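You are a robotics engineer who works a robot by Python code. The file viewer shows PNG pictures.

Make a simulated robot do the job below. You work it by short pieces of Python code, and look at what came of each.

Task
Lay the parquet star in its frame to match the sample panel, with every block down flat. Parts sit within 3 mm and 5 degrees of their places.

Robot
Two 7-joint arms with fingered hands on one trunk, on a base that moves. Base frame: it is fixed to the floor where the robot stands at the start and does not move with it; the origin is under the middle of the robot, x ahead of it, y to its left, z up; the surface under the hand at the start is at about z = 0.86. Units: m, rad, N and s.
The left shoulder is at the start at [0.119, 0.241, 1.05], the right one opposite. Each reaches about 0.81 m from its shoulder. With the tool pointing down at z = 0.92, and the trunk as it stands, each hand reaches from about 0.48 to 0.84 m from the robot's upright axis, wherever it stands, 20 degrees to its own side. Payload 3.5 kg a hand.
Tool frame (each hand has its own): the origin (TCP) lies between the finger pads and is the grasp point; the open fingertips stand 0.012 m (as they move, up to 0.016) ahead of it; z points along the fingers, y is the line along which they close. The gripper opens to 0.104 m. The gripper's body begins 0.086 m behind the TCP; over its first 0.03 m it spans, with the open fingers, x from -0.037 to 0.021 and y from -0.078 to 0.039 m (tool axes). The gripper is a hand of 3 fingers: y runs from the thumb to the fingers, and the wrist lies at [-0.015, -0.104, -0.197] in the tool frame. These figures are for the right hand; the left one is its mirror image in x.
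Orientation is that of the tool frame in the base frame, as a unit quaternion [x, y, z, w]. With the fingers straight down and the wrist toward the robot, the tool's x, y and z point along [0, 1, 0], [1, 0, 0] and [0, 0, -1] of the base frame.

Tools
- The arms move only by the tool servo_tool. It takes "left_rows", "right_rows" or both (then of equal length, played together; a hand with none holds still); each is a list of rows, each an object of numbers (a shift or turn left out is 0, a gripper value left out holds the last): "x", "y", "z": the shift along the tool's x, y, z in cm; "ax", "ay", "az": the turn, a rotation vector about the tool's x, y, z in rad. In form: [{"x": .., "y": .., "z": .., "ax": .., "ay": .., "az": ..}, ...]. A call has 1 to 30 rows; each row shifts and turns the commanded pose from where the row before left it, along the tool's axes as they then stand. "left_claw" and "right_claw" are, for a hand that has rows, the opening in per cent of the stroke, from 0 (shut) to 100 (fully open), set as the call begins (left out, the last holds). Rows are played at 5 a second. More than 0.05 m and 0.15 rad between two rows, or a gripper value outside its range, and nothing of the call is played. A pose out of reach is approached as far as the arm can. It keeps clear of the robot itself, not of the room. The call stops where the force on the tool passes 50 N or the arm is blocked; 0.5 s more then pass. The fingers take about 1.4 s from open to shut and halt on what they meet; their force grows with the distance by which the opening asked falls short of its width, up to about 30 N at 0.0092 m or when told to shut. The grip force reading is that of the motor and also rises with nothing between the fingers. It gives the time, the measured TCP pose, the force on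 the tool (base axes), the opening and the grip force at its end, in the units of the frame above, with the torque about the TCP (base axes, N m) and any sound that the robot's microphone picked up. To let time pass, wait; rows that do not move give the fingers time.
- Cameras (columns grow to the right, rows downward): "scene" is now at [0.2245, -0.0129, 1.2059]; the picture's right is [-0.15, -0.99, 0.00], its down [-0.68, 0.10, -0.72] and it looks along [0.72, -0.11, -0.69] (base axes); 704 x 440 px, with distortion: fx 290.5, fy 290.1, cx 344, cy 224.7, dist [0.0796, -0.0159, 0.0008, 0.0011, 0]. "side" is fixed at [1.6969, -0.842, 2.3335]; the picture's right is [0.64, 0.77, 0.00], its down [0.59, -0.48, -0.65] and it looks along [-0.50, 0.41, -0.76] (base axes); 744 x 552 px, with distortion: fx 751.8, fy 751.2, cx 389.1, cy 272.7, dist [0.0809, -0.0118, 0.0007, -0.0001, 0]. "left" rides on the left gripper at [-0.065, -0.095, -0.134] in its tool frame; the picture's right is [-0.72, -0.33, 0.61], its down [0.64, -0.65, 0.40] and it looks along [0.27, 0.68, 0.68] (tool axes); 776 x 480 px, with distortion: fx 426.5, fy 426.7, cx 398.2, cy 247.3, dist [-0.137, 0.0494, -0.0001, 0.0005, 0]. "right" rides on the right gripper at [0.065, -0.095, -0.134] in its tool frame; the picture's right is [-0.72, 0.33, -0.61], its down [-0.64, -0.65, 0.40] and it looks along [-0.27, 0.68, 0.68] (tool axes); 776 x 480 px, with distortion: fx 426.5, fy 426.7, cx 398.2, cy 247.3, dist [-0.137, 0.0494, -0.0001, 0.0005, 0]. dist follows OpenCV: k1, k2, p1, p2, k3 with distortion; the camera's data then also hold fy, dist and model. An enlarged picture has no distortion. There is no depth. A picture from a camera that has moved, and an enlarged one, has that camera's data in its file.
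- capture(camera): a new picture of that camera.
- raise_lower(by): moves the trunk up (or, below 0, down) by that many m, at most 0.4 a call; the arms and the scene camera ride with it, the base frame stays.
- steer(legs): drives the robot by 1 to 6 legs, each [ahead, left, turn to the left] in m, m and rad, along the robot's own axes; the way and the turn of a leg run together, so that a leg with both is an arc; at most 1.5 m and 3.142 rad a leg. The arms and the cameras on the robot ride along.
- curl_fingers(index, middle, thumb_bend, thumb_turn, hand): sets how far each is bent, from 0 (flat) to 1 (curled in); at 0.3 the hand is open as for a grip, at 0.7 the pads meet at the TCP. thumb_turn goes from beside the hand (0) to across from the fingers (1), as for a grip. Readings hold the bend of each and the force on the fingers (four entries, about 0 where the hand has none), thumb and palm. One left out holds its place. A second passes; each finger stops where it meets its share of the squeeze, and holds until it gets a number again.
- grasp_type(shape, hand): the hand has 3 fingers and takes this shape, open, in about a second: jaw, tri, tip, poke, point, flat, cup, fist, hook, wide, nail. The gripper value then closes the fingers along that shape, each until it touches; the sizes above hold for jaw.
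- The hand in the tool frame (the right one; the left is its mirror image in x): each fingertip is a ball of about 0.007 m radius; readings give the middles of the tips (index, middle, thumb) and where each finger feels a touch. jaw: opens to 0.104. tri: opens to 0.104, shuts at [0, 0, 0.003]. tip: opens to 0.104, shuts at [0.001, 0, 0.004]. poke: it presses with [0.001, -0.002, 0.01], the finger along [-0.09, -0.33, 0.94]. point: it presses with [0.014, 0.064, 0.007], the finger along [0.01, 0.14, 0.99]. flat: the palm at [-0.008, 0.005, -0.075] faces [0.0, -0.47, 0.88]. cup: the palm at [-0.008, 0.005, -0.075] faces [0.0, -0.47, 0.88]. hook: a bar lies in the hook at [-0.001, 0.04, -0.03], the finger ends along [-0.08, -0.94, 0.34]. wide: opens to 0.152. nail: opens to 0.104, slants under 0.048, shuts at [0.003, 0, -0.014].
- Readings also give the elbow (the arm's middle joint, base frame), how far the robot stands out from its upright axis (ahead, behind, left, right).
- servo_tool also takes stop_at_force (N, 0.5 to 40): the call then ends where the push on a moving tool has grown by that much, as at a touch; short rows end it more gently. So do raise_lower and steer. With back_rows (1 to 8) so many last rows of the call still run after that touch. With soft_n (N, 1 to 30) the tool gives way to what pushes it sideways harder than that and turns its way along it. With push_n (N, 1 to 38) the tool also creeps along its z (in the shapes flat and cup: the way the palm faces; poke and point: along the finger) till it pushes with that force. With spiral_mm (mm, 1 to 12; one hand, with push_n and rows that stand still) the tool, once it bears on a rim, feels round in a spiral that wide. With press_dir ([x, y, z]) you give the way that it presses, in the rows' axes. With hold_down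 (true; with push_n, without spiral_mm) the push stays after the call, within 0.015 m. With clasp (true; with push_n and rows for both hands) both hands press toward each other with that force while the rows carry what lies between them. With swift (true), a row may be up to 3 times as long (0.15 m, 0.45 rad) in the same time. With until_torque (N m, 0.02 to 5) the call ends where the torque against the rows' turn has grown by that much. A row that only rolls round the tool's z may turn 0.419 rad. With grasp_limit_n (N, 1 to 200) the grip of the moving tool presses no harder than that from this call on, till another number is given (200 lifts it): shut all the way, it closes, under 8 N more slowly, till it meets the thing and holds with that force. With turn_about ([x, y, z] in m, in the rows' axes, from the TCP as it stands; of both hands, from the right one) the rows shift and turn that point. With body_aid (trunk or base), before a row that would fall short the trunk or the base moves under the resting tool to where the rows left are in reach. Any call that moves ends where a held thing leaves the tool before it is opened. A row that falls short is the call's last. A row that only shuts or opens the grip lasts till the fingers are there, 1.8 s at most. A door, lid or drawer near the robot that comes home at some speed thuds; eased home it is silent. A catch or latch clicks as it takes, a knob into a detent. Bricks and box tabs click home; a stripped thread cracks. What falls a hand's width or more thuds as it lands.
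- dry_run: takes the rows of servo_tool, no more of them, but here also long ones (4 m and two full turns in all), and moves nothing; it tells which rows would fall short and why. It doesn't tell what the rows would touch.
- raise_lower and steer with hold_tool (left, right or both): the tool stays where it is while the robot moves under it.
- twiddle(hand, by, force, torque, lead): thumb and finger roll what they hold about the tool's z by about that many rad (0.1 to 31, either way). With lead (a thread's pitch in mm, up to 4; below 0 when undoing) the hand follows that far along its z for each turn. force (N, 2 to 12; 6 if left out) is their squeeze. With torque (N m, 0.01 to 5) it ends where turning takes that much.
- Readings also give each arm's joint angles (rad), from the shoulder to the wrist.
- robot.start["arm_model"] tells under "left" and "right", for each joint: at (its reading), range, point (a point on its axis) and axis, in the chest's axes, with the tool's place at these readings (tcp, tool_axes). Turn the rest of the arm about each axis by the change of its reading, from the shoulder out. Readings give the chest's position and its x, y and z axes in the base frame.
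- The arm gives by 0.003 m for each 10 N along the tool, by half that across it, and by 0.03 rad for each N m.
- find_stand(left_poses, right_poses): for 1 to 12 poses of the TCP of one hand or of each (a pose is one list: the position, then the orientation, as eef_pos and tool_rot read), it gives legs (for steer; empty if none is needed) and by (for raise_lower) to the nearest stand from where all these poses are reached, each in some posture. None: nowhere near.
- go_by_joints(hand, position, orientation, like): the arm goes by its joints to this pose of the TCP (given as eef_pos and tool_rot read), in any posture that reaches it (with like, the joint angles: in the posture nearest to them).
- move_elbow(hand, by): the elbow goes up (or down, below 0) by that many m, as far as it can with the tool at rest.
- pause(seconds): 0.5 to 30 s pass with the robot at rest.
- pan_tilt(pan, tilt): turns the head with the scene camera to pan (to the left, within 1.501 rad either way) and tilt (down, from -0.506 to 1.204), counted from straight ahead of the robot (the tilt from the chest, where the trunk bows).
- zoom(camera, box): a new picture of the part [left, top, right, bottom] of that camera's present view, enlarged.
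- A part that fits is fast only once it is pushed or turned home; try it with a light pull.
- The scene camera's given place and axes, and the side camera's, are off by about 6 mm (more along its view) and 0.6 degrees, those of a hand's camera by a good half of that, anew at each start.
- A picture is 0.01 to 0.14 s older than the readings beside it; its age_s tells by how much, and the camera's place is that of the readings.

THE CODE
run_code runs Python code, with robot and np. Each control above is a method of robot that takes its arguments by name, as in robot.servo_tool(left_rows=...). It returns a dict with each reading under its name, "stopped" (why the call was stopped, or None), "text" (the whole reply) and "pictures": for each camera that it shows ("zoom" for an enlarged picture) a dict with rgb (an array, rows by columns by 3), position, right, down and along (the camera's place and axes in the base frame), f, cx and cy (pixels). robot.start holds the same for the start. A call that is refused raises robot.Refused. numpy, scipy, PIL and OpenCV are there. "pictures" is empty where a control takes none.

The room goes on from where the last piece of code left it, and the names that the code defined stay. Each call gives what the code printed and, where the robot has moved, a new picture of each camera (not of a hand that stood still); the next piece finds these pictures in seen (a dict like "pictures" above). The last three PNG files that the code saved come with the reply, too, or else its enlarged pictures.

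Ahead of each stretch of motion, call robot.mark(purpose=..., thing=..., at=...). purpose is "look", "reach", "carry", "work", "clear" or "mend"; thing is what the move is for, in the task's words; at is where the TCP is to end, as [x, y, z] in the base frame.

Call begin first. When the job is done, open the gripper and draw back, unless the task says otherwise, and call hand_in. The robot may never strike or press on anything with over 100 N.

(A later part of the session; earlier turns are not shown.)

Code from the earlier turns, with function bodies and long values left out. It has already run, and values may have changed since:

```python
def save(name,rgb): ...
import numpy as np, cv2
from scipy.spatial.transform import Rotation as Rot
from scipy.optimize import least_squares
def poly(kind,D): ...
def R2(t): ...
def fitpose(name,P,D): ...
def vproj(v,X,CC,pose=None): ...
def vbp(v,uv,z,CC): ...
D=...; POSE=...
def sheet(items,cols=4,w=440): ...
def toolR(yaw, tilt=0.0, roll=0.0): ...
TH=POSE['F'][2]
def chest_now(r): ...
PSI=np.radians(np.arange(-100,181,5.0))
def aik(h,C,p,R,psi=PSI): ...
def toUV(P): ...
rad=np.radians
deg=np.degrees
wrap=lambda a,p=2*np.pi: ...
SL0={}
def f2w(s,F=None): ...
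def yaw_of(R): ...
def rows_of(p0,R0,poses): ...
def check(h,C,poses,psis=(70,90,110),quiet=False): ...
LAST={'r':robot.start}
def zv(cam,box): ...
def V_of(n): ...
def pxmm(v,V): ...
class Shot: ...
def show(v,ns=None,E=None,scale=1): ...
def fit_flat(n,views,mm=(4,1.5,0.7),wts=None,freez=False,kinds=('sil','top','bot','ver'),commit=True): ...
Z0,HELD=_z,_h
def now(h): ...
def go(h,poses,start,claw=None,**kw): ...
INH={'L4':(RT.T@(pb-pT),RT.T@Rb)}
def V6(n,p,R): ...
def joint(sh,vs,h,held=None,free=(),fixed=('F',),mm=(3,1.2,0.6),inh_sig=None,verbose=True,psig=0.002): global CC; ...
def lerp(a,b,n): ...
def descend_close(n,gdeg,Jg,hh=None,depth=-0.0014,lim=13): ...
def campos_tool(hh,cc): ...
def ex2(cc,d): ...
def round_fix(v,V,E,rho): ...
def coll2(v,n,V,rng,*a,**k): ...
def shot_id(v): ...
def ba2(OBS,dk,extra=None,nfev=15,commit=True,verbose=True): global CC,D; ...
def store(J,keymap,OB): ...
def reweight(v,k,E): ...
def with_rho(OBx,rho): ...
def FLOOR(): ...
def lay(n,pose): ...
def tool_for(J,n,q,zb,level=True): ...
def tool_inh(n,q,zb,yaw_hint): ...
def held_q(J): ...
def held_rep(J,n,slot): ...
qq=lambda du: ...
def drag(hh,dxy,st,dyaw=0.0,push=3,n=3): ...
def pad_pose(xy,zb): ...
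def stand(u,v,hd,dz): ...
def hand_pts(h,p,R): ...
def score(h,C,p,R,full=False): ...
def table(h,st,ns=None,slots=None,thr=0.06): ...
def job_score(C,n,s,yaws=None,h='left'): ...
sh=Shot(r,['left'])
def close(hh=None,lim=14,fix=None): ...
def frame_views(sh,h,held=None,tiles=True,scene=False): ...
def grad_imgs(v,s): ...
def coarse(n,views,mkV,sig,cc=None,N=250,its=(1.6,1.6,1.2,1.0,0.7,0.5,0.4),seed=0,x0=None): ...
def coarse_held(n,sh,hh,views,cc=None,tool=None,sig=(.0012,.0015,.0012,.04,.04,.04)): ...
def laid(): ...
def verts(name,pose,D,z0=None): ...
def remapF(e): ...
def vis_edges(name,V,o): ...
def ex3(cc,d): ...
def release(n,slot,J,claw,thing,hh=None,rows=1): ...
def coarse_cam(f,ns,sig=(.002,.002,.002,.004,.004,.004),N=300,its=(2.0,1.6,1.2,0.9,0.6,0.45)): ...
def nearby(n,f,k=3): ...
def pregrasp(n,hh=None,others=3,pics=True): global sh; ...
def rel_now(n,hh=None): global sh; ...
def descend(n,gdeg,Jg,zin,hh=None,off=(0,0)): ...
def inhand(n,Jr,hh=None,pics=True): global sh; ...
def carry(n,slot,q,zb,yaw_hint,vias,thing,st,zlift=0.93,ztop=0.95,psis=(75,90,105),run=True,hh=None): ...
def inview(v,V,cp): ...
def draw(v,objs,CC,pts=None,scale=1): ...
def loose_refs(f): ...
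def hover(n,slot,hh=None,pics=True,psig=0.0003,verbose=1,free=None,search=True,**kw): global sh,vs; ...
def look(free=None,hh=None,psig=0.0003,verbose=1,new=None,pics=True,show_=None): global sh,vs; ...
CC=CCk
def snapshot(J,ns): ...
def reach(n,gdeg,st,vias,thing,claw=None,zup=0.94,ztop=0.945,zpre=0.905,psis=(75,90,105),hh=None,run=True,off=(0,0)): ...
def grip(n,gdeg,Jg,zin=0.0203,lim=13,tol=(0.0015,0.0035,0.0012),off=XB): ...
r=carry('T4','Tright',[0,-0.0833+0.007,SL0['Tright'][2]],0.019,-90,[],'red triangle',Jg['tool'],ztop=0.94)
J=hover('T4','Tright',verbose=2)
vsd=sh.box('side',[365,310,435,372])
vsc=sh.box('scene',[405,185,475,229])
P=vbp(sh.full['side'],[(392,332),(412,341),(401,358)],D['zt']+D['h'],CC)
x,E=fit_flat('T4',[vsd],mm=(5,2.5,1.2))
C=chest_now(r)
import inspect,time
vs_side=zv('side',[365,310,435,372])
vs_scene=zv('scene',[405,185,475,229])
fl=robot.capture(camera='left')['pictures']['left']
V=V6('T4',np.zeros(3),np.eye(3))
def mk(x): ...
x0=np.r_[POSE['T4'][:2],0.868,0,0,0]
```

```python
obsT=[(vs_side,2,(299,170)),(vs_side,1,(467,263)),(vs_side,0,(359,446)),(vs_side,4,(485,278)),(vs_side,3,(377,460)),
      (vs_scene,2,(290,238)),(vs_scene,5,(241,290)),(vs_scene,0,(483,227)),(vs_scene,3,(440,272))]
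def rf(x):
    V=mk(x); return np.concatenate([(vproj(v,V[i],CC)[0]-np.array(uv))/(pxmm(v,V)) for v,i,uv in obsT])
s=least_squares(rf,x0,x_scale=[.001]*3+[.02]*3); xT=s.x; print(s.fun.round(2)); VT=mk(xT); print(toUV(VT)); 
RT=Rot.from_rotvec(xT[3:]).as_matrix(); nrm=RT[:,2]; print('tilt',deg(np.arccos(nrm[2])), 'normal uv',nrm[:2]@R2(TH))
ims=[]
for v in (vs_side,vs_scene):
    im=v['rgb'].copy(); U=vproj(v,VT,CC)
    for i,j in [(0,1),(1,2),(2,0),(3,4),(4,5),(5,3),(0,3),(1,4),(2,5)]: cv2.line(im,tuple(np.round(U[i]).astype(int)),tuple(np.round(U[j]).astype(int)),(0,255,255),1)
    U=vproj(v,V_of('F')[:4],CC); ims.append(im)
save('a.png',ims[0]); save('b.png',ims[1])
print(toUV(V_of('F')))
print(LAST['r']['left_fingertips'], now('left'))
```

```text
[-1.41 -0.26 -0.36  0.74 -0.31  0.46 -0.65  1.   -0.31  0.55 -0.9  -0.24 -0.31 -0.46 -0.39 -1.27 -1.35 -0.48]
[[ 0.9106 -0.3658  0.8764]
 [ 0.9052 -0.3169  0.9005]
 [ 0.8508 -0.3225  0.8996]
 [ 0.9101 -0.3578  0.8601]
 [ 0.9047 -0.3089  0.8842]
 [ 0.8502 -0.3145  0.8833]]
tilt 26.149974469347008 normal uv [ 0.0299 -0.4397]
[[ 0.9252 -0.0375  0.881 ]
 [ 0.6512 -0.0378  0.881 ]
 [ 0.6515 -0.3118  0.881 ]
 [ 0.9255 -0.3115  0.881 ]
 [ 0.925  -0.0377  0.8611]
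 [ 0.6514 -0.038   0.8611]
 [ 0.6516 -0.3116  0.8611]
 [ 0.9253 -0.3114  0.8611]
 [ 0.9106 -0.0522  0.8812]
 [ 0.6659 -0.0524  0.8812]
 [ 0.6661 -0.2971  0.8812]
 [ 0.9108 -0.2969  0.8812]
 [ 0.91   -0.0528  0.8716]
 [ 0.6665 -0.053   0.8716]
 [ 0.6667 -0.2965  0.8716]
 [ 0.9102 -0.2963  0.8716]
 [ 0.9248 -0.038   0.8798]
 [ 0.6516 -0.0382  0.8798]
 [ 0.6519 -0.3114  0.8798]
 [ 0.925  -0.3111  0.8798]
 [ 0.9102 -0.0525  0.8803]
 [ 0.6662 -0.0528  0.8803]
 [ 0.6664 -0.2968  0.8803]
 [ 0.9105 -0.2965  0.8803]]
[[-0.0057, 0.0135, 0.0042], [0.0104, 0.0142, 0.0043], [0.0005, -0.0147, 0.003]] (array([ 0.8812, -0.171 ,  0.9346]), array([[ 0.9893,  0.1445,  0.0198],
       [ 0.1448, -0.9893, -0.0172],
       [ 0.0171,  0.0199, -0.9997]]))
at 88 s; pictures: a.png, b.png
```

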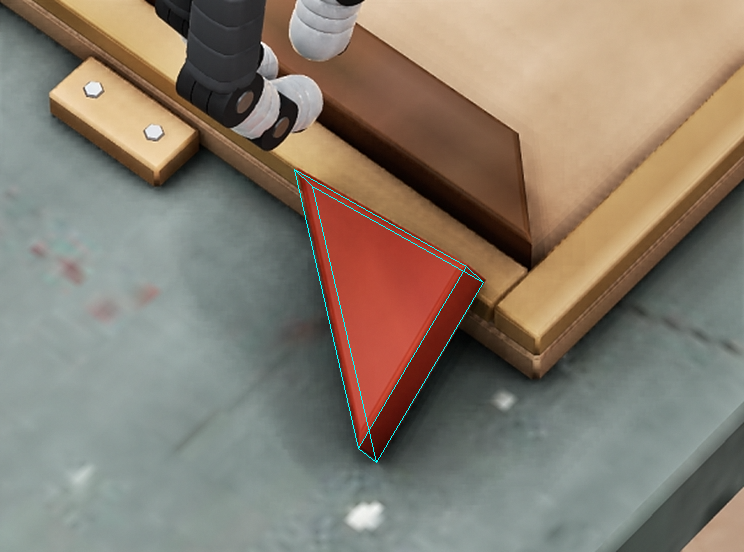

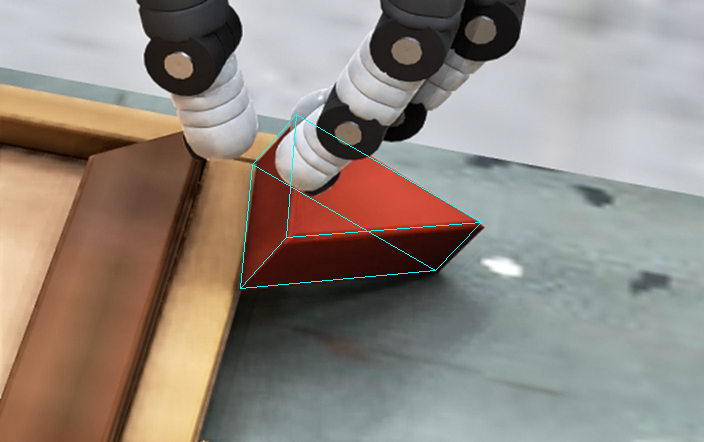

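```python
import dis
def acute_inh(beta=13,tip=0,zin=0.019,ytip=0.0313,xtip=0.0024):
    """block pose in the tool frame for the acute tip in the V of the two fingers (left hand)"""
    P=poly('T',D); A=P[1]; Vt=P[tip]; O=P[2-tip]; a=(Vt-A)/np.linalg.norm(Vt-A); b=(O-A)/np.linalg.norm(O-A)
    y=np.r_[np.cos(rad(beta))*a-np.sin(rad(beta))*b,0]; z=np.array([0,0,-1.]); x=np.cross(y,z); Rt=np.c_[x,y,z]  # tool in block
    pt=np.r_[Vt,0]-Rt@np.array([xtip,ytip,zin])
    return -Rt.T@pt,Rt.T
def tool_of(pb,Rb,inh): RT=Rb@inh[1].T; return pb-RT@inh[0],RT
pbT=xT[:3]; RbT=RT@Rot.from_euler('z',POSE['T4'][2]).as_matrix()
ih=acute_inh(); g=tool_of(pbT,RbT,ih); print(ih[0]*1000,toUV(g[0]),deg(wrap(yaw_of(g[1])-TH)))
C=chest_now(LAST['r']); print('score',score('left',C,*g))
for nm,pt in dict(idx=[-0.0057,0.039,0.004],mid=[0.0104,0.039,0.004],th=[0.0005,-0.040,0.003]).items(): print(nm,toUV(g[0]+g[1]@np.array(pt)))
w=f2w(SL0['Tright']); gS=tool_of(np.r_[w[:2],FLOOR()+0.014],Rot.from_euler('z',w[2]).as_matrix(),ih); print(toUV(gS[0]),deg(wrap(yaw_of(gS[1])-TH)),score('left',C,*gS))
st=now('left'); pre=(g[0]-0.03*g[1][:,2],g[1])
print(robot.dry_run(left_rows=rows_of(*st,lerp(st,pre,5)+[g]))['text'])
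print({k:(np.round(v[:2]*1000,1),round(deg(v[2]),1)) for k,v in SL0.items()})
```

```text
[-7.1714 -8.3694 19.    ] [[ 0.8984 -0.3403  0.8902]] -69.3299410221415
score 0.39389916486065424
idx [[ 0.9053 -0.3733  0.8693]]
mid [[ 0.9205 -0.3685  0.8712]]
th [[ 0.886  -0.305   0.9046]]
[[ 0.7993 -0.2554  0.9053]] -31.94476643351702 0.5203531425516426
every row is in reach
left fingertips at the last pose, as now bent (base frame): [[0.941, -0.194, 0.883], [0.957, -0.187, 0.884], [0.938, -0.177, 0.892]]
{'Lfar': (array([108.6,   0. ]), np.float64(90.0)), 'Tfar': (array([82.4,  0. ]), np.float64(90.0)), 'Q45': (array([67.6, 67.6]), np.float64(0.0)), 'W67': (array([19.8, 47.8]), np.float64(67.5)), 'B22': (array([47.8, 19.8]), np.float64(22.5)), 'Lleft': (array([  0. , 108.6]), np.float64(180.0)), 'Tleft': (array([ 0. , 82.4]), np.float64(180.0)), 'Q135': (array([-67.6,  67.6]), np.float64(0.0)), 'W157': (array([-47.8,  19.8]), np.float64(157.5)), 'B112': (array([-19.8,  47.8]), np.float64(112.5)), 'Lnear': (array([-108.6,    0. ]), np.float64(270.0)), 'Tnear': (array([-82.4,   0. ]), np.float64(270.0)), 'Q225': (array([-67.6, -67.6]), np.float64(0.0)), 'W247': (array([-19.8, -47.8]), np.float64(247.5)), 'B202': (array([-47.8, -19.8]), np.float64(202.5)), 'Lright': (array([  -0. , -108.6]), np.float64(360.0)), 'Tright': (array([ -0. , -82.4]), np.float64(360.0)), 'Q315': (array([ 67.6, -67.6]), np.float64(0.0)), 'W337': (array([ 47.8, -19.8]), np.float64(337.5)), 'B292': (array([ 19.8, -47.8]), np.float64(292.5))}
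at 88 s; pictures: scene, side
```

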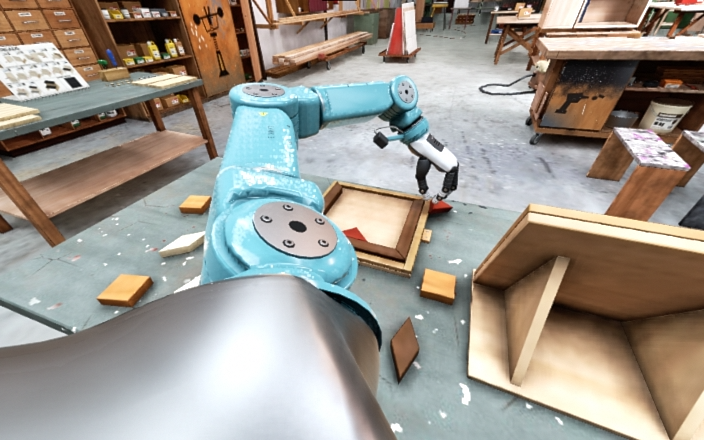

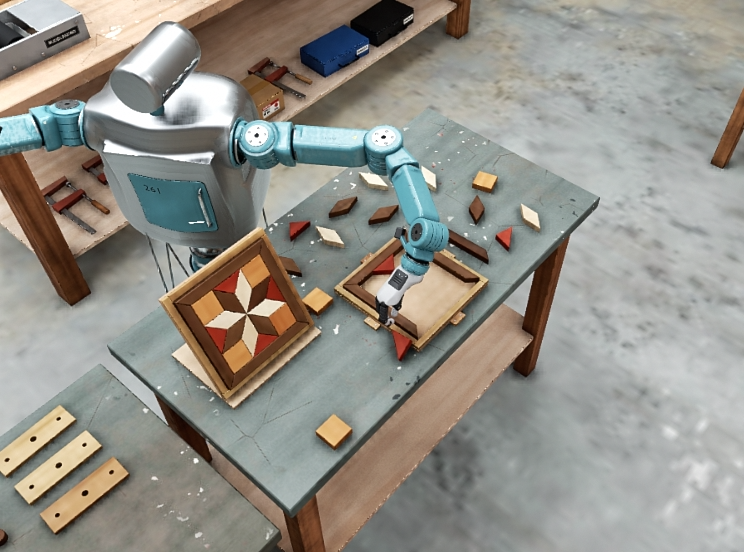

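```python
st=now('left'); pre=(g[0]-0.028*g[1][:,2],g[1])
L=lerp(st,pre,1000); ts=[0.08,0.24,0.45,0.67,0.86,1.0]
poses=[(L[int(t*1000)-1][0]+np.array([0,0,0.008*np.sin(np.pi*t)]),L[int(t*1000)-1][1]) for t in ts]
print([round(float(np.linalg.norm([r_['ax'],r_['ay'],r_['az']])),3) for r_ in rows_of(*st,poses)])
check('left',C,poses)
robot.mark(purpose='mend',thing='red triangle leaning on the frame',at=[float(x) for x in g[0]])
rr=go('left',poses,st,claw=62)
sh=Shot(rr,['left']); save('a.png',sh.full['left']['rgb'])
save('b.png',zv('side',[365,305,445,372])['rgb']); save('c.png',zv('scene',[400,175,480,225])['rgb'])
```

```text
[0.047, 0.094, 0.124, 0.13, 0.112, 0.083]
6 rows; hand-sample 0.162; reach 0.497..0.537 margin [-1.95 -0.49  0.49] arm clear [0.148 0.148 0.126]
t 90.1 stop None | uvz [ 0.8986 -0.3528  0.9162] yaw -69.20 tilt [25.3  6.9] F [0.3, -0.2, 0.0] gap 0.0653 grip 0.1 elb [ 0.657 -0.187  1.113] psi 102 chest z 1.1362
   err uvz mm [-0.6  -0.18  0.9 ] deg [-0.    0.31  0.25] tips [[-0.006, 0.0394, 0.0039], [0.0106, 0.0396, 0.0039], [0.0002, -0.0398, 0.0033]] ff [0.0, 0.0, 0.0, 0.0, 0.0, 0.0]
at 90 s; pictures: scene, left, side, a.png, b.png, c.png
```

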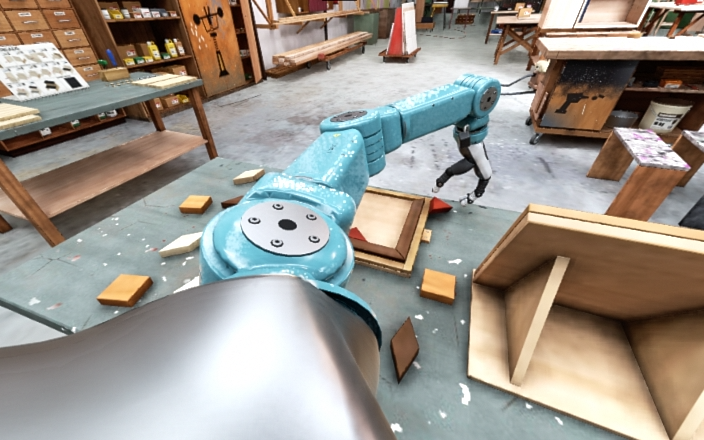

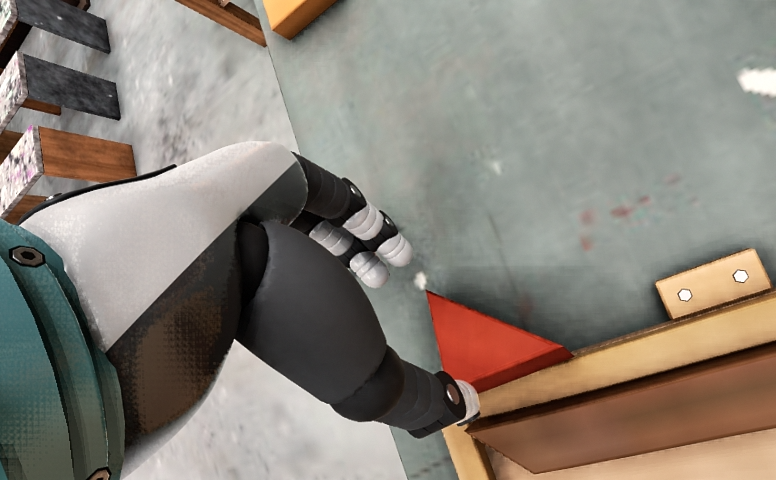

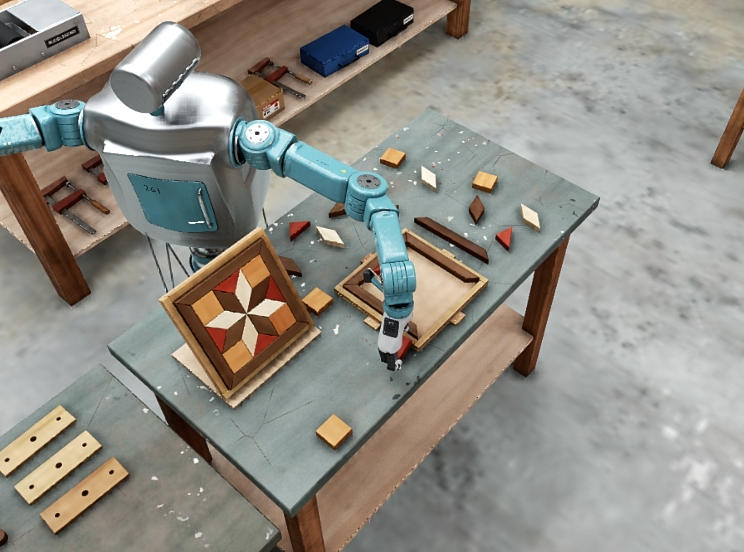

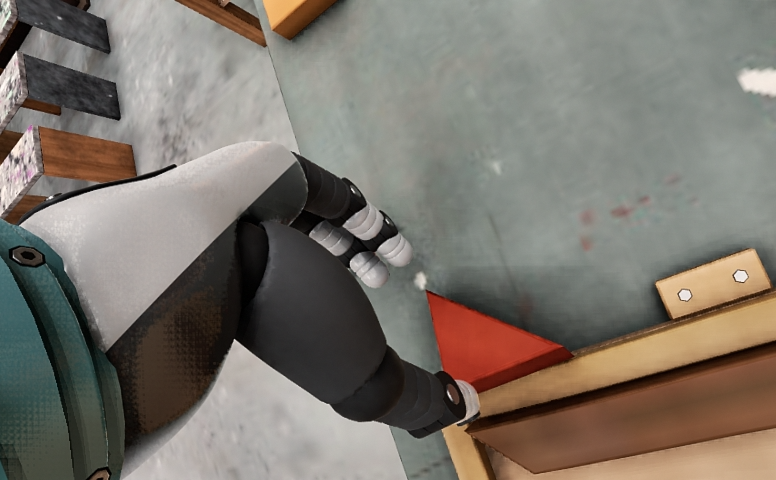

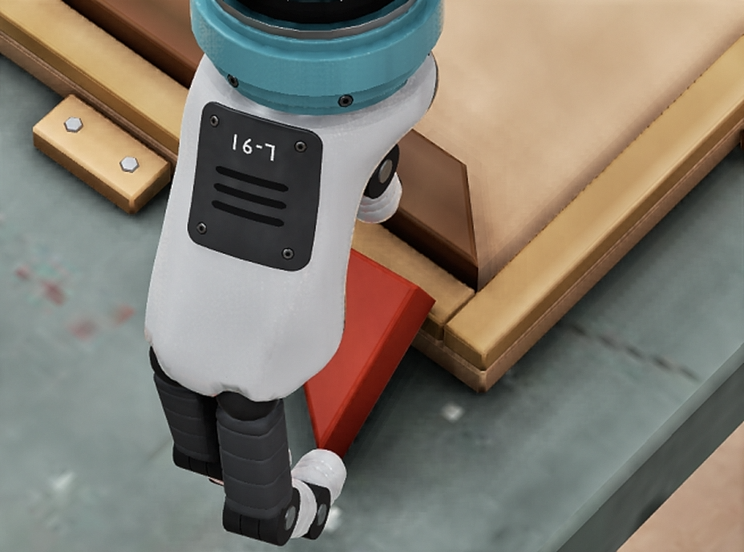

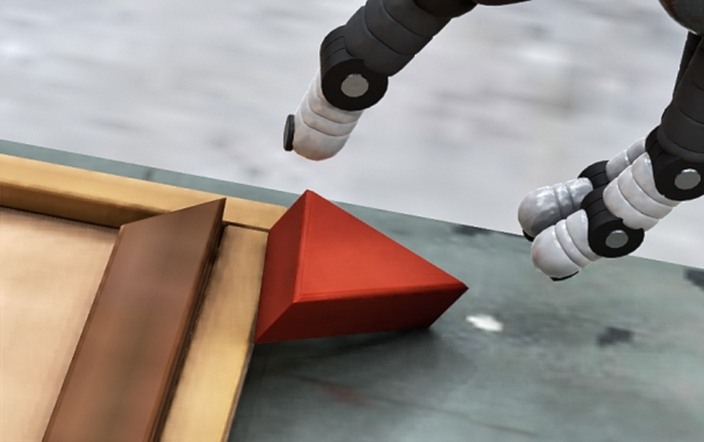

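```python
def tilted_fit(n,pb,Rb,use_scene=True):
    global sh
    sh=Shot(LAST['r'],['left']); pT,RT_=sh.tools['left']
    INH[n]=(RT_.T@(pb-pT),RT_.T@Rb); HELD[n]=V6(n,pb,Rb)
    f=sh.full['left']; coarse_held(n,sh,'left',[f],sig=(.0012,.0012,.0012,.015,.015,.02))
    vs=[sh.on('left',V_of(n),margin=1.3),sh.box('left',[388,240,776,480])]
    if use_scene: vs.append(sh.on('scene',V_of(n),margin=1.8))
    J=joint(sh,vs,'left',held=n,fixed=['F','L3'],mm=(2.5,1.2,0.7),inh_sig=[.002,.002,.002,.03,.03,.03],verbose=2)
    return J
J=tilted_fit('T4',pbT,RbT)
print(J['inh'][0]*1000, deg(Rot.from_matrix(J['inh'][1]@ih[1].T).as_rotvec()), toUV(V6('T4',J['pb'],J['Rb'])))
print(toUV(J['tool'][0]))
save('a.png',sheet(J['ims'],2,700))
```

```text
Traceback (most recent call last):
  File "code85", line 10, in <module>
    J=tilted_fit('T4',pbT,RbT)
  File "code85", line 5, in tilted_fit
    f=sh.full['left']; coarse_held(n,sh,'left',[f],sig=(.0012,.0012,.0012,.015,.015,.02))
                       ~~~~~~~~~~~^^^^^^^^^^^^^^^^^^^^^^^^^^^^^^^^^^^^^^^^^^^^^^^^^^^^^^^
KeyError: 'zm'
at 90 s; pictures: none, as the robot has not moved
```

```python
import traceback
try: coarse_held('T4',sh,'left',[sh.full['left']],sig=(.0012,.0012,.0012,.015,.015,.02))
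except Exception as e:
    print(traceback.format_exc())
print(POSE.keys(),HELD.keys(),Z0)
```

```text
Traceback (most recent call last):
  File "code86", line 2, in <module>
    try: coarse_held('T4',sh,'left',[sh.full['left']],sig=(.0012,.0012,.0012,.015,.015,.02))
         ~~~~~~~~~~~^^^^^^^^^^^^^^^^^^^^^^^^^^^^^^^^^^^^^^^^^^^^^^^^^^^^^^^^^^^^^^^^^^^^^^^^
  File "<string>", line 50, in coarse_held
  File "<string>", line 50, in <genexpr>
  File "<string>", line 27, in coarse
  File "<string>", line 54, in occl
  File "<string>", line 53, in V_of
KeyError: 'zm'

dict_keys(['W1', 'T1', 'B1', 'Q2', 'L1', 'B2', 'B3', 'W4', 'T2', 'B4', 'Q3', 'T4', 'Q4', 'W2', 'W3', 'Q1', 'L4', 'T3', 'L2', 'L3', 'F']) dict_keys(['T4']) {'L4': np.float64(0.011980671844344842), 'T3': np.float64(0.011980671844344842), 'L2': np.float64(0.011980671844344842), 'L3': np.float64(0.011980671844344842)}
at 90 s; pictures: none, as the robot has not moved
```

```python
names=[k_ for k_ in POSE if k_!='F']
mine={'V','mk','x0','obsT','rf','s','xT','VT','RT','nrm','ims','v','im','U','i','j','k','o','c','fl','ih','g','C','nm','pt','w','gS','st','pre','L','ts','poses','rr','J','e','dis','time','names'}
def gl(code):
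    out={i_.argval for i_ in dis.get_instructions(code) if i_.opname=='LOAD_GLOBAL'}
    for c_ in code.co_consts:
        if hasattr(c_,'co_code'): out|=gl(c_)
    return out
for k_,v_ in list(globals().items()):
    if inspect.isfunction(v_) and v_.__globals__ is globals():
        x_=gl(v_.__code__)&mine
        if x_: print(k_,x_)
J=tilted_fit('T4',pbT,RbT)
print(J['inh'][0]*1000, deg(Rot.from_matrix(J['inh'][1]@ih[1].T).as_rotvec()), toUV(V6('T4',J['pb'],J['Rb'])))
print(toUV(J['tool'][0]))
save('a.png',sheet(J['ims'],2,700))
```

```text
unpack {'names'}
objs {'names'}
occl {'names'}
show {'names'}
nearby {'names'}
loose_refs {'names'}
rf {'obsT', 'mk'}
gl {'dis'}
   coarse [-2.4 -0.3 -0.6] [-0.6 -0.6  1. ] score 27.1
  cam left [-0.2  0.3  1.6 -8.4 -1.6  6.1];  cam scene [-0.1 -1.   0.9 -1.4 -0.8  0.2];
   F {'left': (18, 0.09), 'scene': (26, 0.12)}
   L3 {'left': (16, 0.06), 'scene': (16, 0.04)}
   T4 {'left': (70, 0.13), 'scene': (34, 0.25)}
   in-hand change [-1.18 -0.17 -0.51] [-1.69 -3.64 -0.34]
[-10.2466  -7.9807  46.8418] [-2.4999 -3.8783  0.7638] [[ 0.9097 -0.3653  0.8772]
 [ 0.9047 -0.3153  0.8989]
 [ 0.8503 -0.3216  0.9011]
 [ 0.9082 -0.3582  0.8605]
 [ 0.9032 -0.3082  0.8822]
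 [ 0.8489 -0.3145  0.8844]]
[[ 0.9005 -0.3516  0.9153]]
at 90 s; pictures: a.png
```

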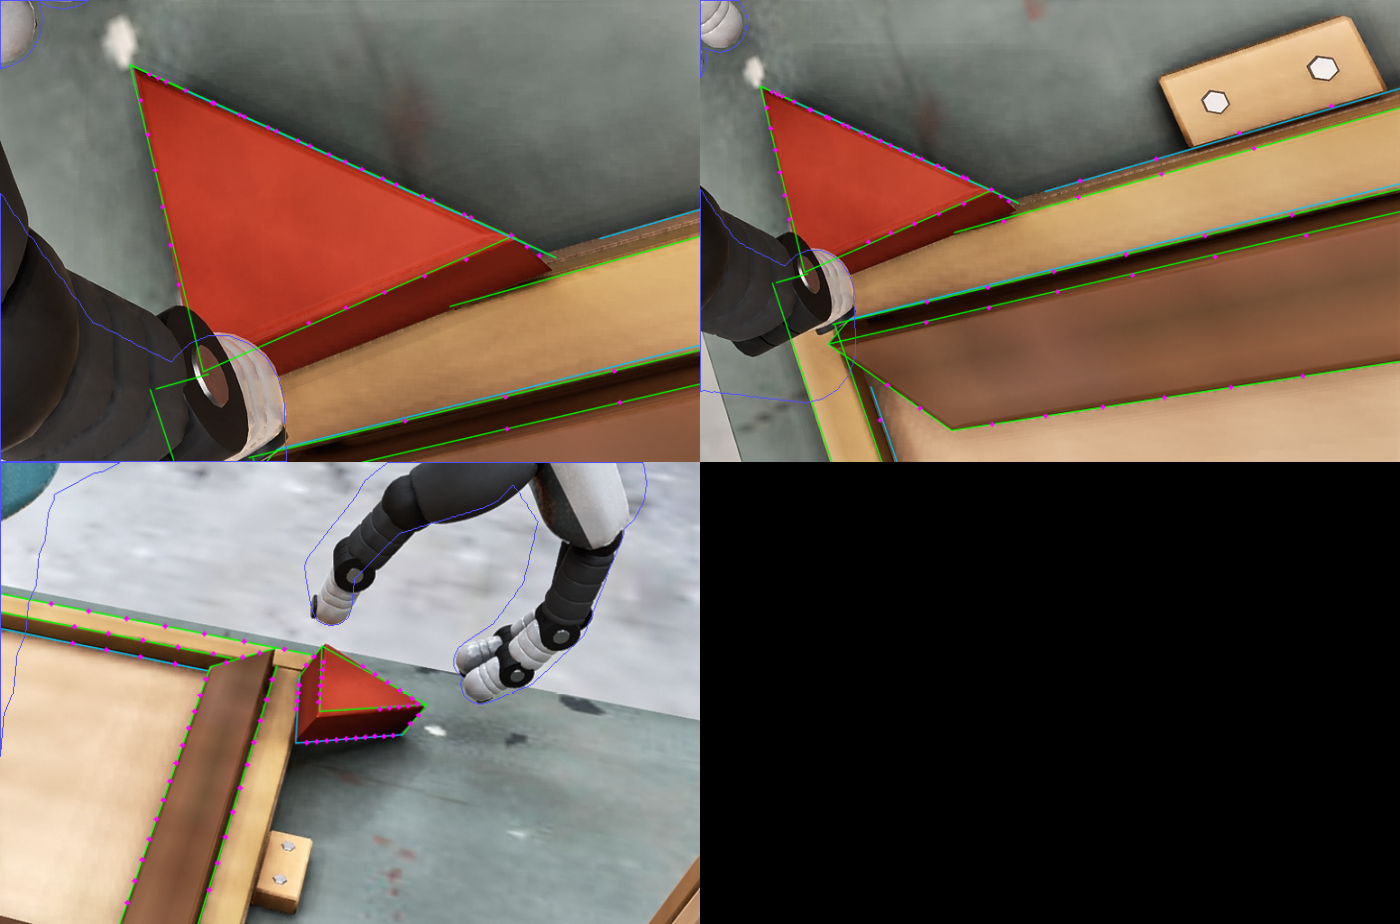

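```python
def Vtool(J,n): return V6(n,*J['inh'])
Vt=Vtool(J,'T4'); print((Vt*1000).round(1))
tipmid=0.7*Vt[0]+0.3*Vt[3]; want=np.array([0.0031,0.0343,0.0185-0.7*D['h']])
d=tipmid-want; print('shift',d*1000,'then',((Vt-d)*1000).round(1))
st=J['tool']; gp=(st[0]+st[1]@d,st[1])
for nm,pt in dict(idx=[-0.006,0.0394,0.004],mid=[0.0106,0.0396,0.004],th=[0.0002,-0.040,0.003]).items(): print(nm,toUV(gp[0]+gp[1]@np.array(pt)))
poses=[(st[0]+st[1]@np.r_[d[:2]*min(1,t*1.7),d[2]*t],st[1]) for t in (0.3,0.62,0.85,0.96,1.0)]
robot.mark(purpose='mend',thing='red triangle leaning on the frame',at=[float(x) for x in gp[0]])
rr=go('left',poses,st,stop_at_force=4)
pb4,Rb4=J['pb'],J['Rb']
J2=tilted_fit('T4',pb4,Rb4); print((Vtool(J2,'T4')*1000).round(1),toUV(V6('T4',J2['pb'],J2['Rb'])))
save('a.png',sheet(J2['ims'],2,700)); save('b.png',zv('side',[365,305,445,372])['rgb'])
```

```text
[[  0.1  31.   27.6]
 [ 13.  -22.1  30.8]
 [-40.1 -35.2  27.7]
 [ -1.2  31.8  45.7]
 [ 11.8 -21.3  48.9]
 [-41.3 -34.4  45.9]]
shift [-3.4026 -3.0605 27.2806] then [[  3.5  34.1   0.3]
 [ 16.4 -19.    3.5]
 [-36.7 -32.1   0.4]
 [  2.2  34.8  18.5]
 [ 15.2 -18.3  21.6]
 [-37.9 -31.4  18.6]]
idx [[ 0.9023 -0.371   0.8705]]
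mid [[ 0.9181 -0.3661  0.8724]]
th [[ 0.8826 -0.3027  0.9066]]
t 91.9 stop None | uvz [ 0.894  -0.3386  0.8914] yaw -69.24 tilt [25.23  7.12] F [-0.8, -0.6, -0.3] gap 0.0654 grip 0.0 elb [ 0.649 -0.173  1.106] psi 99 chest z 1.1362
   err uvz mm [-1.37 -0.75 -0.43] deg [-0.5   0.02 -0.07] tips [[-0.006, 0.0394, 0.0039], [0.0106, 0.0396, 0.0039], [0.0002, -0.0398, 0.0033]] ff [0.0, 0.0, 0.0, 0.0, 0.0, 0.0]
   coarse [-0.8  1.9  0.7] [-0.2 -0.5  0.7] score 26.2
  cam left [-0.4 -0.8 -1.  -8.   2.8  5. ];  cam scene [ 0.1 -0.2  1.9 -0.4 -1.  -0.2];
   F {'left': (15, 0.07), 'scene': (25, 0.12)}
   L3 {'left': (14, 0.13), 'scene': (15, 0.03)}
   T4 {'left': (58, 0.07), 'scene': (27, 0.2)}
   in-hand change [-0.38 -0.84 -0.96] [-1.21 -0.17 -0.83]
[[  4.1  34.3  -0.6]
 [ 16.8 -18.8   3.5]
 [-36.3 -31.8   0.3]
 [  2.7  35.3  17.5]
 [ 15.4 -17.8  21.6]
 [-37.7 -30.7  18.4]] [[ 0.9087 -0.3656  0.8787]
 [ 0.9035 -0.3152  0.8996]
 [ 0.8492 -0.3217  0.9018]
 [ 0.9072 -0.3588  0.8619]
 [ 0.902  -0.3084  0.8828]
 [ 0.8477 -0.3149  0.885 ]]
at 92 s; pictures: scene, left, side, a.png, b.png
```

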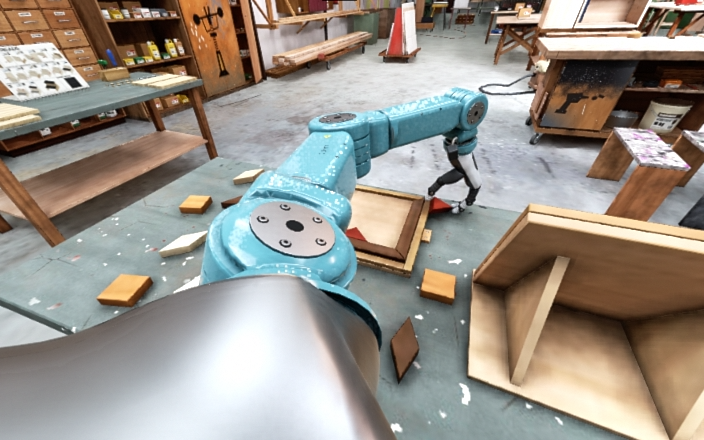

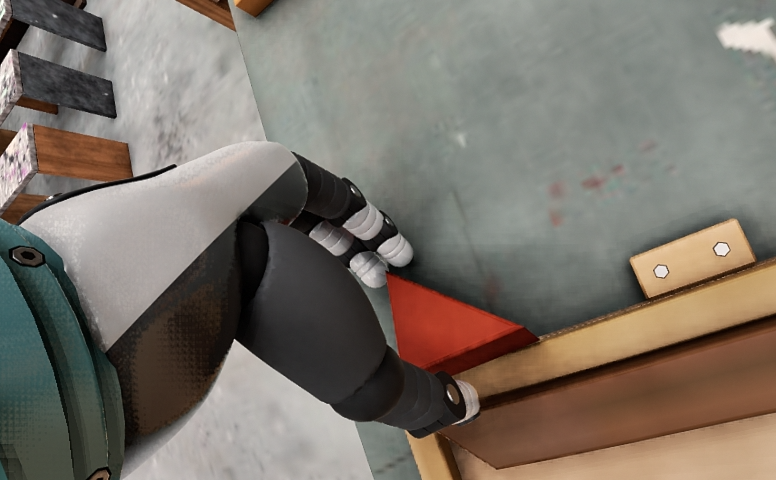

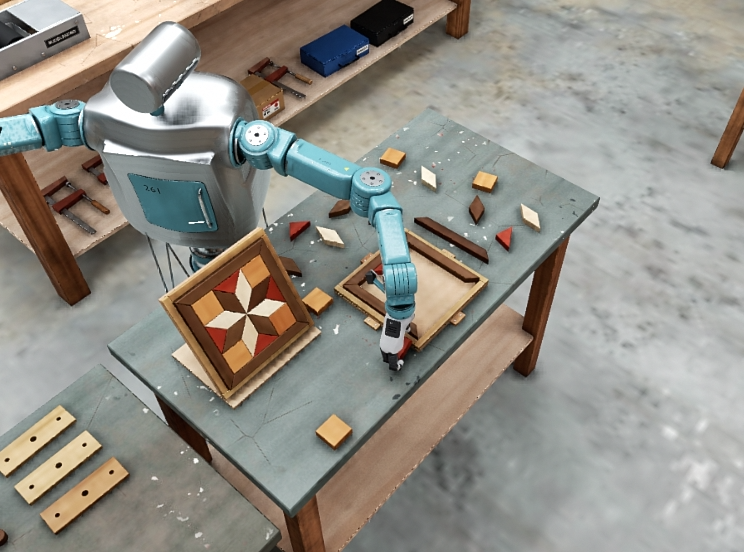

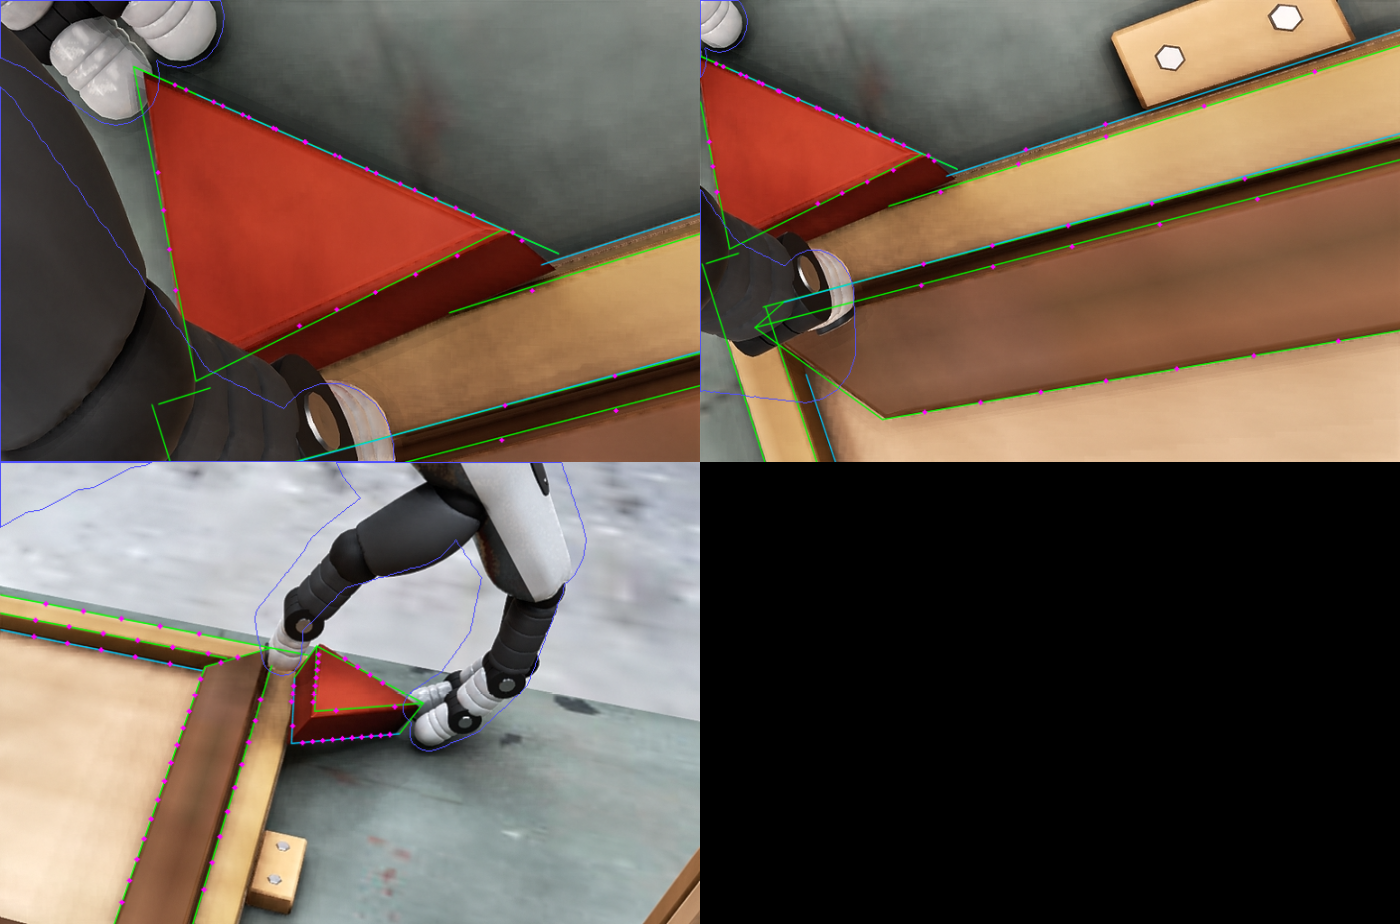

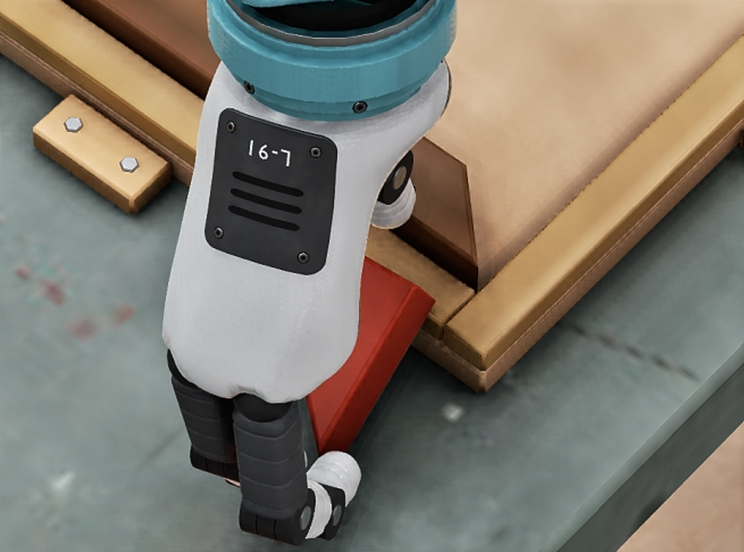

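```python
rr=robot.servo_tool(left_rows=[dict(ax=-0.035,z=0.15,x=0.04)]); LAST['r']=rr; print(rr['left_contact_force'],rr['left_finger forces'])
rr=close(lim=15)
J3=tilted_fit('T4',J2['pb'],J2['Rb']); print((Vtool(J3,'T4')*1000).round(1),toUV(V6('T4',J3['pb'],J3['Rb'])))
save('a.png',sheet(J3['ims'],2,700)); save('b.png',zv('scene',[410,180,480,224])['rgb'])
```

```text
[-0.4, 0.3, -0.6] [0.1, 0.1, 0.0, 0.1, 0.1, 0.0]
  closed t 94.0 gap 0.0407 grip 0.0 ff [0.2, 0.3, 0.0, 0.0, 0.1, 0.0] F [-0.3, 0.2, -0.2] 
   tips [[-0.0058, 0.0289, 0.0042], [0.0104, 0.0195, 0.004], [-0.0003, -0.0341, 0.0027]] touch None
   coarse [-3.7 -0.5  1.1] [-1.3 -2.  -4.5] score 11.0
  cam left [-0.8  0.6 -0.3 -7.4  4.3 -0. ];  cam scene [-0.3 -0.1  0.7 -0.5 -1.  -0.4];
   F {'left': (8, 0.07), 'scene': (26, 0.14)}
   L3 {'left': (18, 0.11), 'scene': (16, 0.04)}
   T4 {'left': (38, 0.04), 'scene': (19, 0.12)}
   in-hand change [-1.53 -0.62 -1.27] [-2.7  -4.16 -1.96]
[[  3.6  29.5  -1.6]
 [ 10.  -24.5   4.8]
 [-43.5 -31.9  -4. ]
 [  0.4  31.3  16.2]
 [  6.9 -22.7  22.7]
 [-46.7 -30.1  13.8]] [[ 0.9086 -0.3615  0.8814]
 [ 0.8968 -0.3107  0.898 ]
 [ 0.844  -0.3244  0.9027]
 [ 0.9057 -0.3565  0.8642]
 [ 0.894  -0.3057  0.8808]
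 [ 0.8412 -0.3195  0.8855]]
at 94 s; pictures: scene, left, side, a.png, b.png
```

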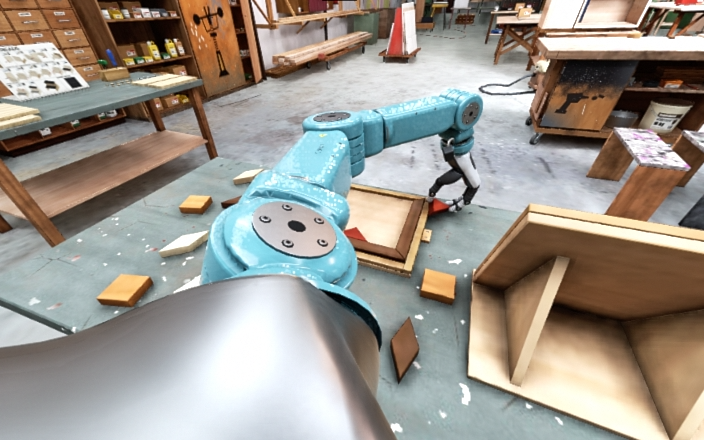

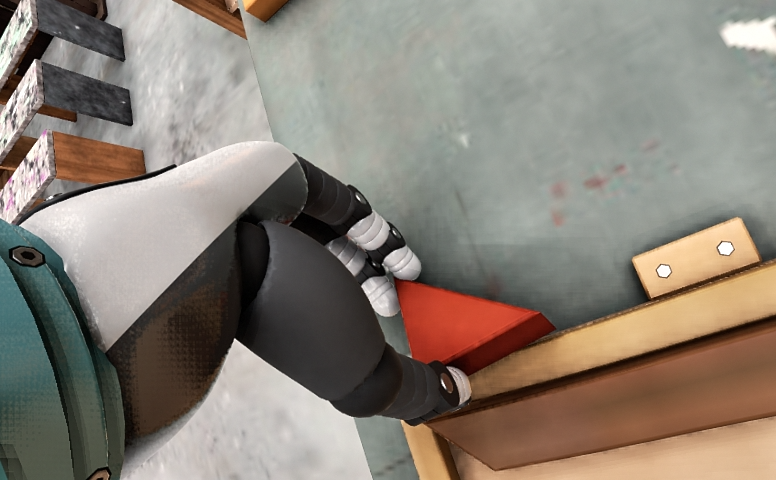

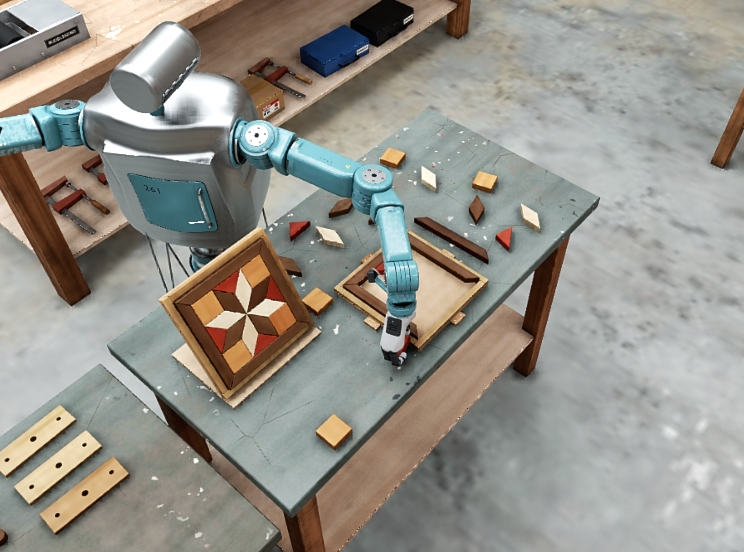

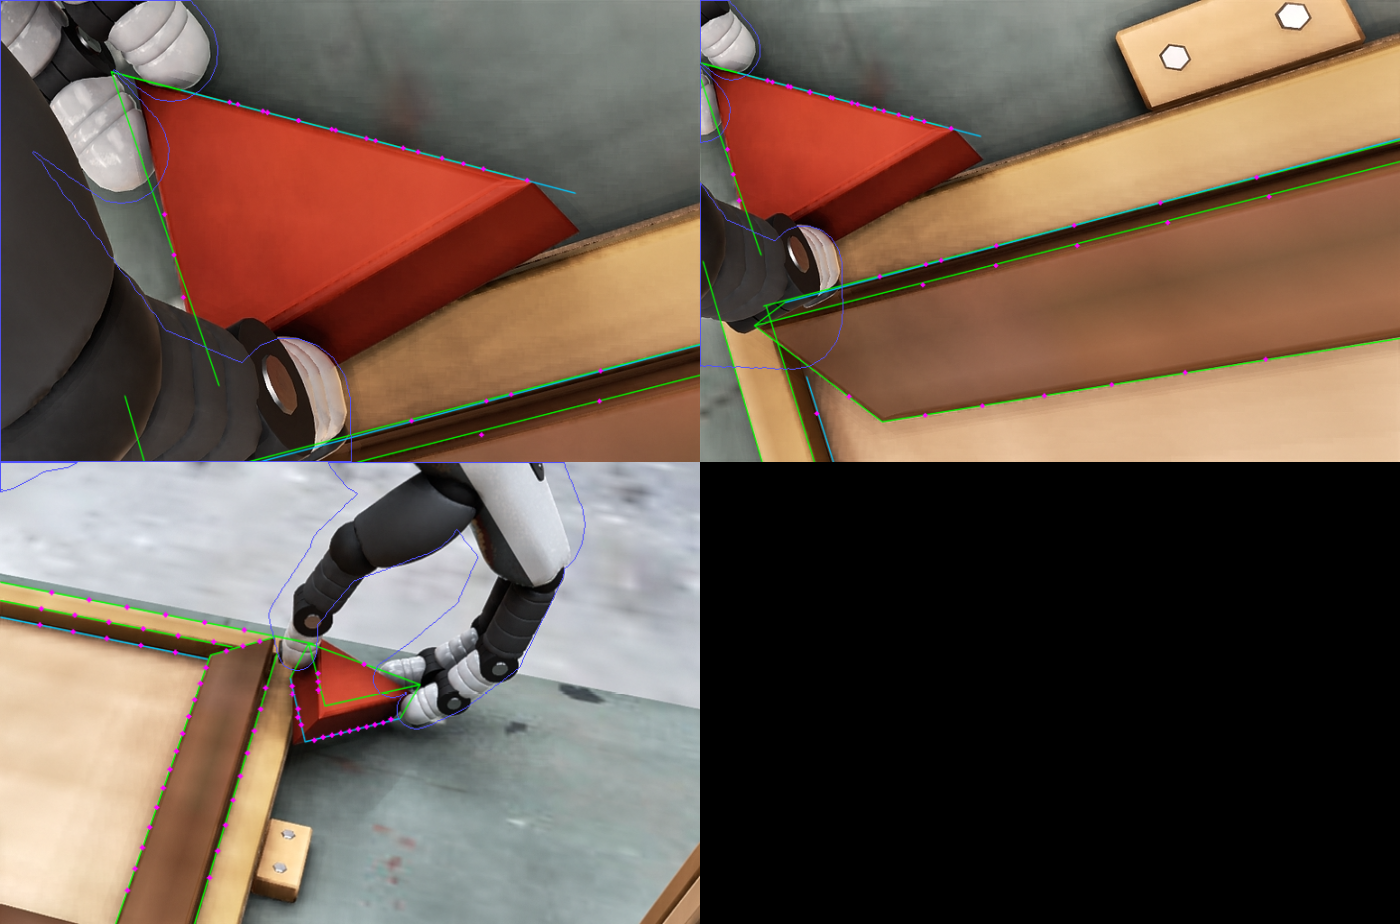

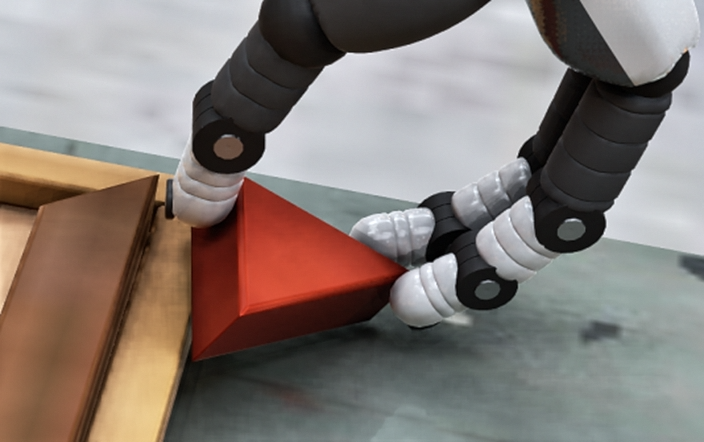

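```python
print(rr['text'][:1800])
rr=robot.pause(seconds=0.5); LAST['r']=rr
print(rr['time'],rr['left_finger_gap'],rr['left_grasp_force'],rr['left_finger forces'],rr['left_fingertips'],rr.get('left_touch'))
sh=Shot(rr,['left']); save('a.png',sh.box('left',[330,230,590,430])['rgb']); save('b.png',zv('scene',[410,180,480,224])['rgb'])
```

```text
time: 94.0
left_eef_pos: [0.939, -0.1857, 0.8928]
left_tool_rot: [0.947, 0.243, 0.007, -0.209]
left_contact_force: [-0.3, 0.2, -0.2]
left_mean force: [-0.02, -0.11, 0.15]
left_torque: [0.03, 0.0, 0.0]
left_finger_gap: 0.0407
left_grasp_force: 0.0
left_shape: jaw
left_bend: [0.53, 0.6, 0.51, 1.0]
left_finger forces: [0.2, 0.3, 0.0, 0.0, 0.1, 0.0]
left_fingertips: [[-0.0058, 0.0289, 0.0042], [0.0104, 0.0195, 0.004], [-0.0003, -0.0341, 0.0027]]
left_joint angles: [1.36, 1.358, -1.096, 1.082, 1.487, -1.337, -0.555]
left_elbow: [0.6676, -0.0514, 1.1076]
right_eef_pos: [0.2968, -0.8092, 1.2132]
right_tool_rot: [0.936, 0.351, 0.0, -0.002]
right_contact_force: [0.3, -0.3, -0.7]
right_mean force: [0.11, -0.01, -0.01]
right_torque: [0.01, -0.05, 0.0]
right_finger_gap: 0.0549
right_grasp_force: 0.0
right_shape: jaw
right_bend: [0.49, 0.49, 0.49, 1.0]
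right_finger forces: [0.1, 0.0, 0.0, 0.0, 0.0, 0.1]
right_fingertips: [[0.0053, 0.0345, 0.0041], [-0.0108, 0.0346, 0.0039], [0.0, -0.0365, 0.0033]]
right_joint angles: [1.998, 0.763, -0.866, 1.752, 1.332, -2.018, 0.834]
right_elbow: [0.0348, -0.7879, 1.2024]
left joints allow a turn about the tool's z of: [0.349, -2.443]
trunk travel left (down, up): [-0.233, 0.521]
robot x, y, heading: [0.1593, -0.2695, -0.854]
stands out: [0.568, 0.24, 0.686, 0.511]
chest position: [0.2, -0.3209, 1.1362]
chest axes: [[0.6462, -0.7389, -0.1909], [0.7527, 0.6583, 0.0], [0.1257, -0.1437, 0.9816]]
head pan, tilt: [1.398, 0.661]
94.5 0.0354 0.2 [0.1, 0.0, 0.0, 0.0, 0.1, 0.1] [[-0.0058, 0.0289, 0.0042], [0.011, 0.0114, 0.0031], [-0.0011, -0.0331, 0.0034]] None
at 96 s; pictures: scene, left, side, a.png, b.png
```

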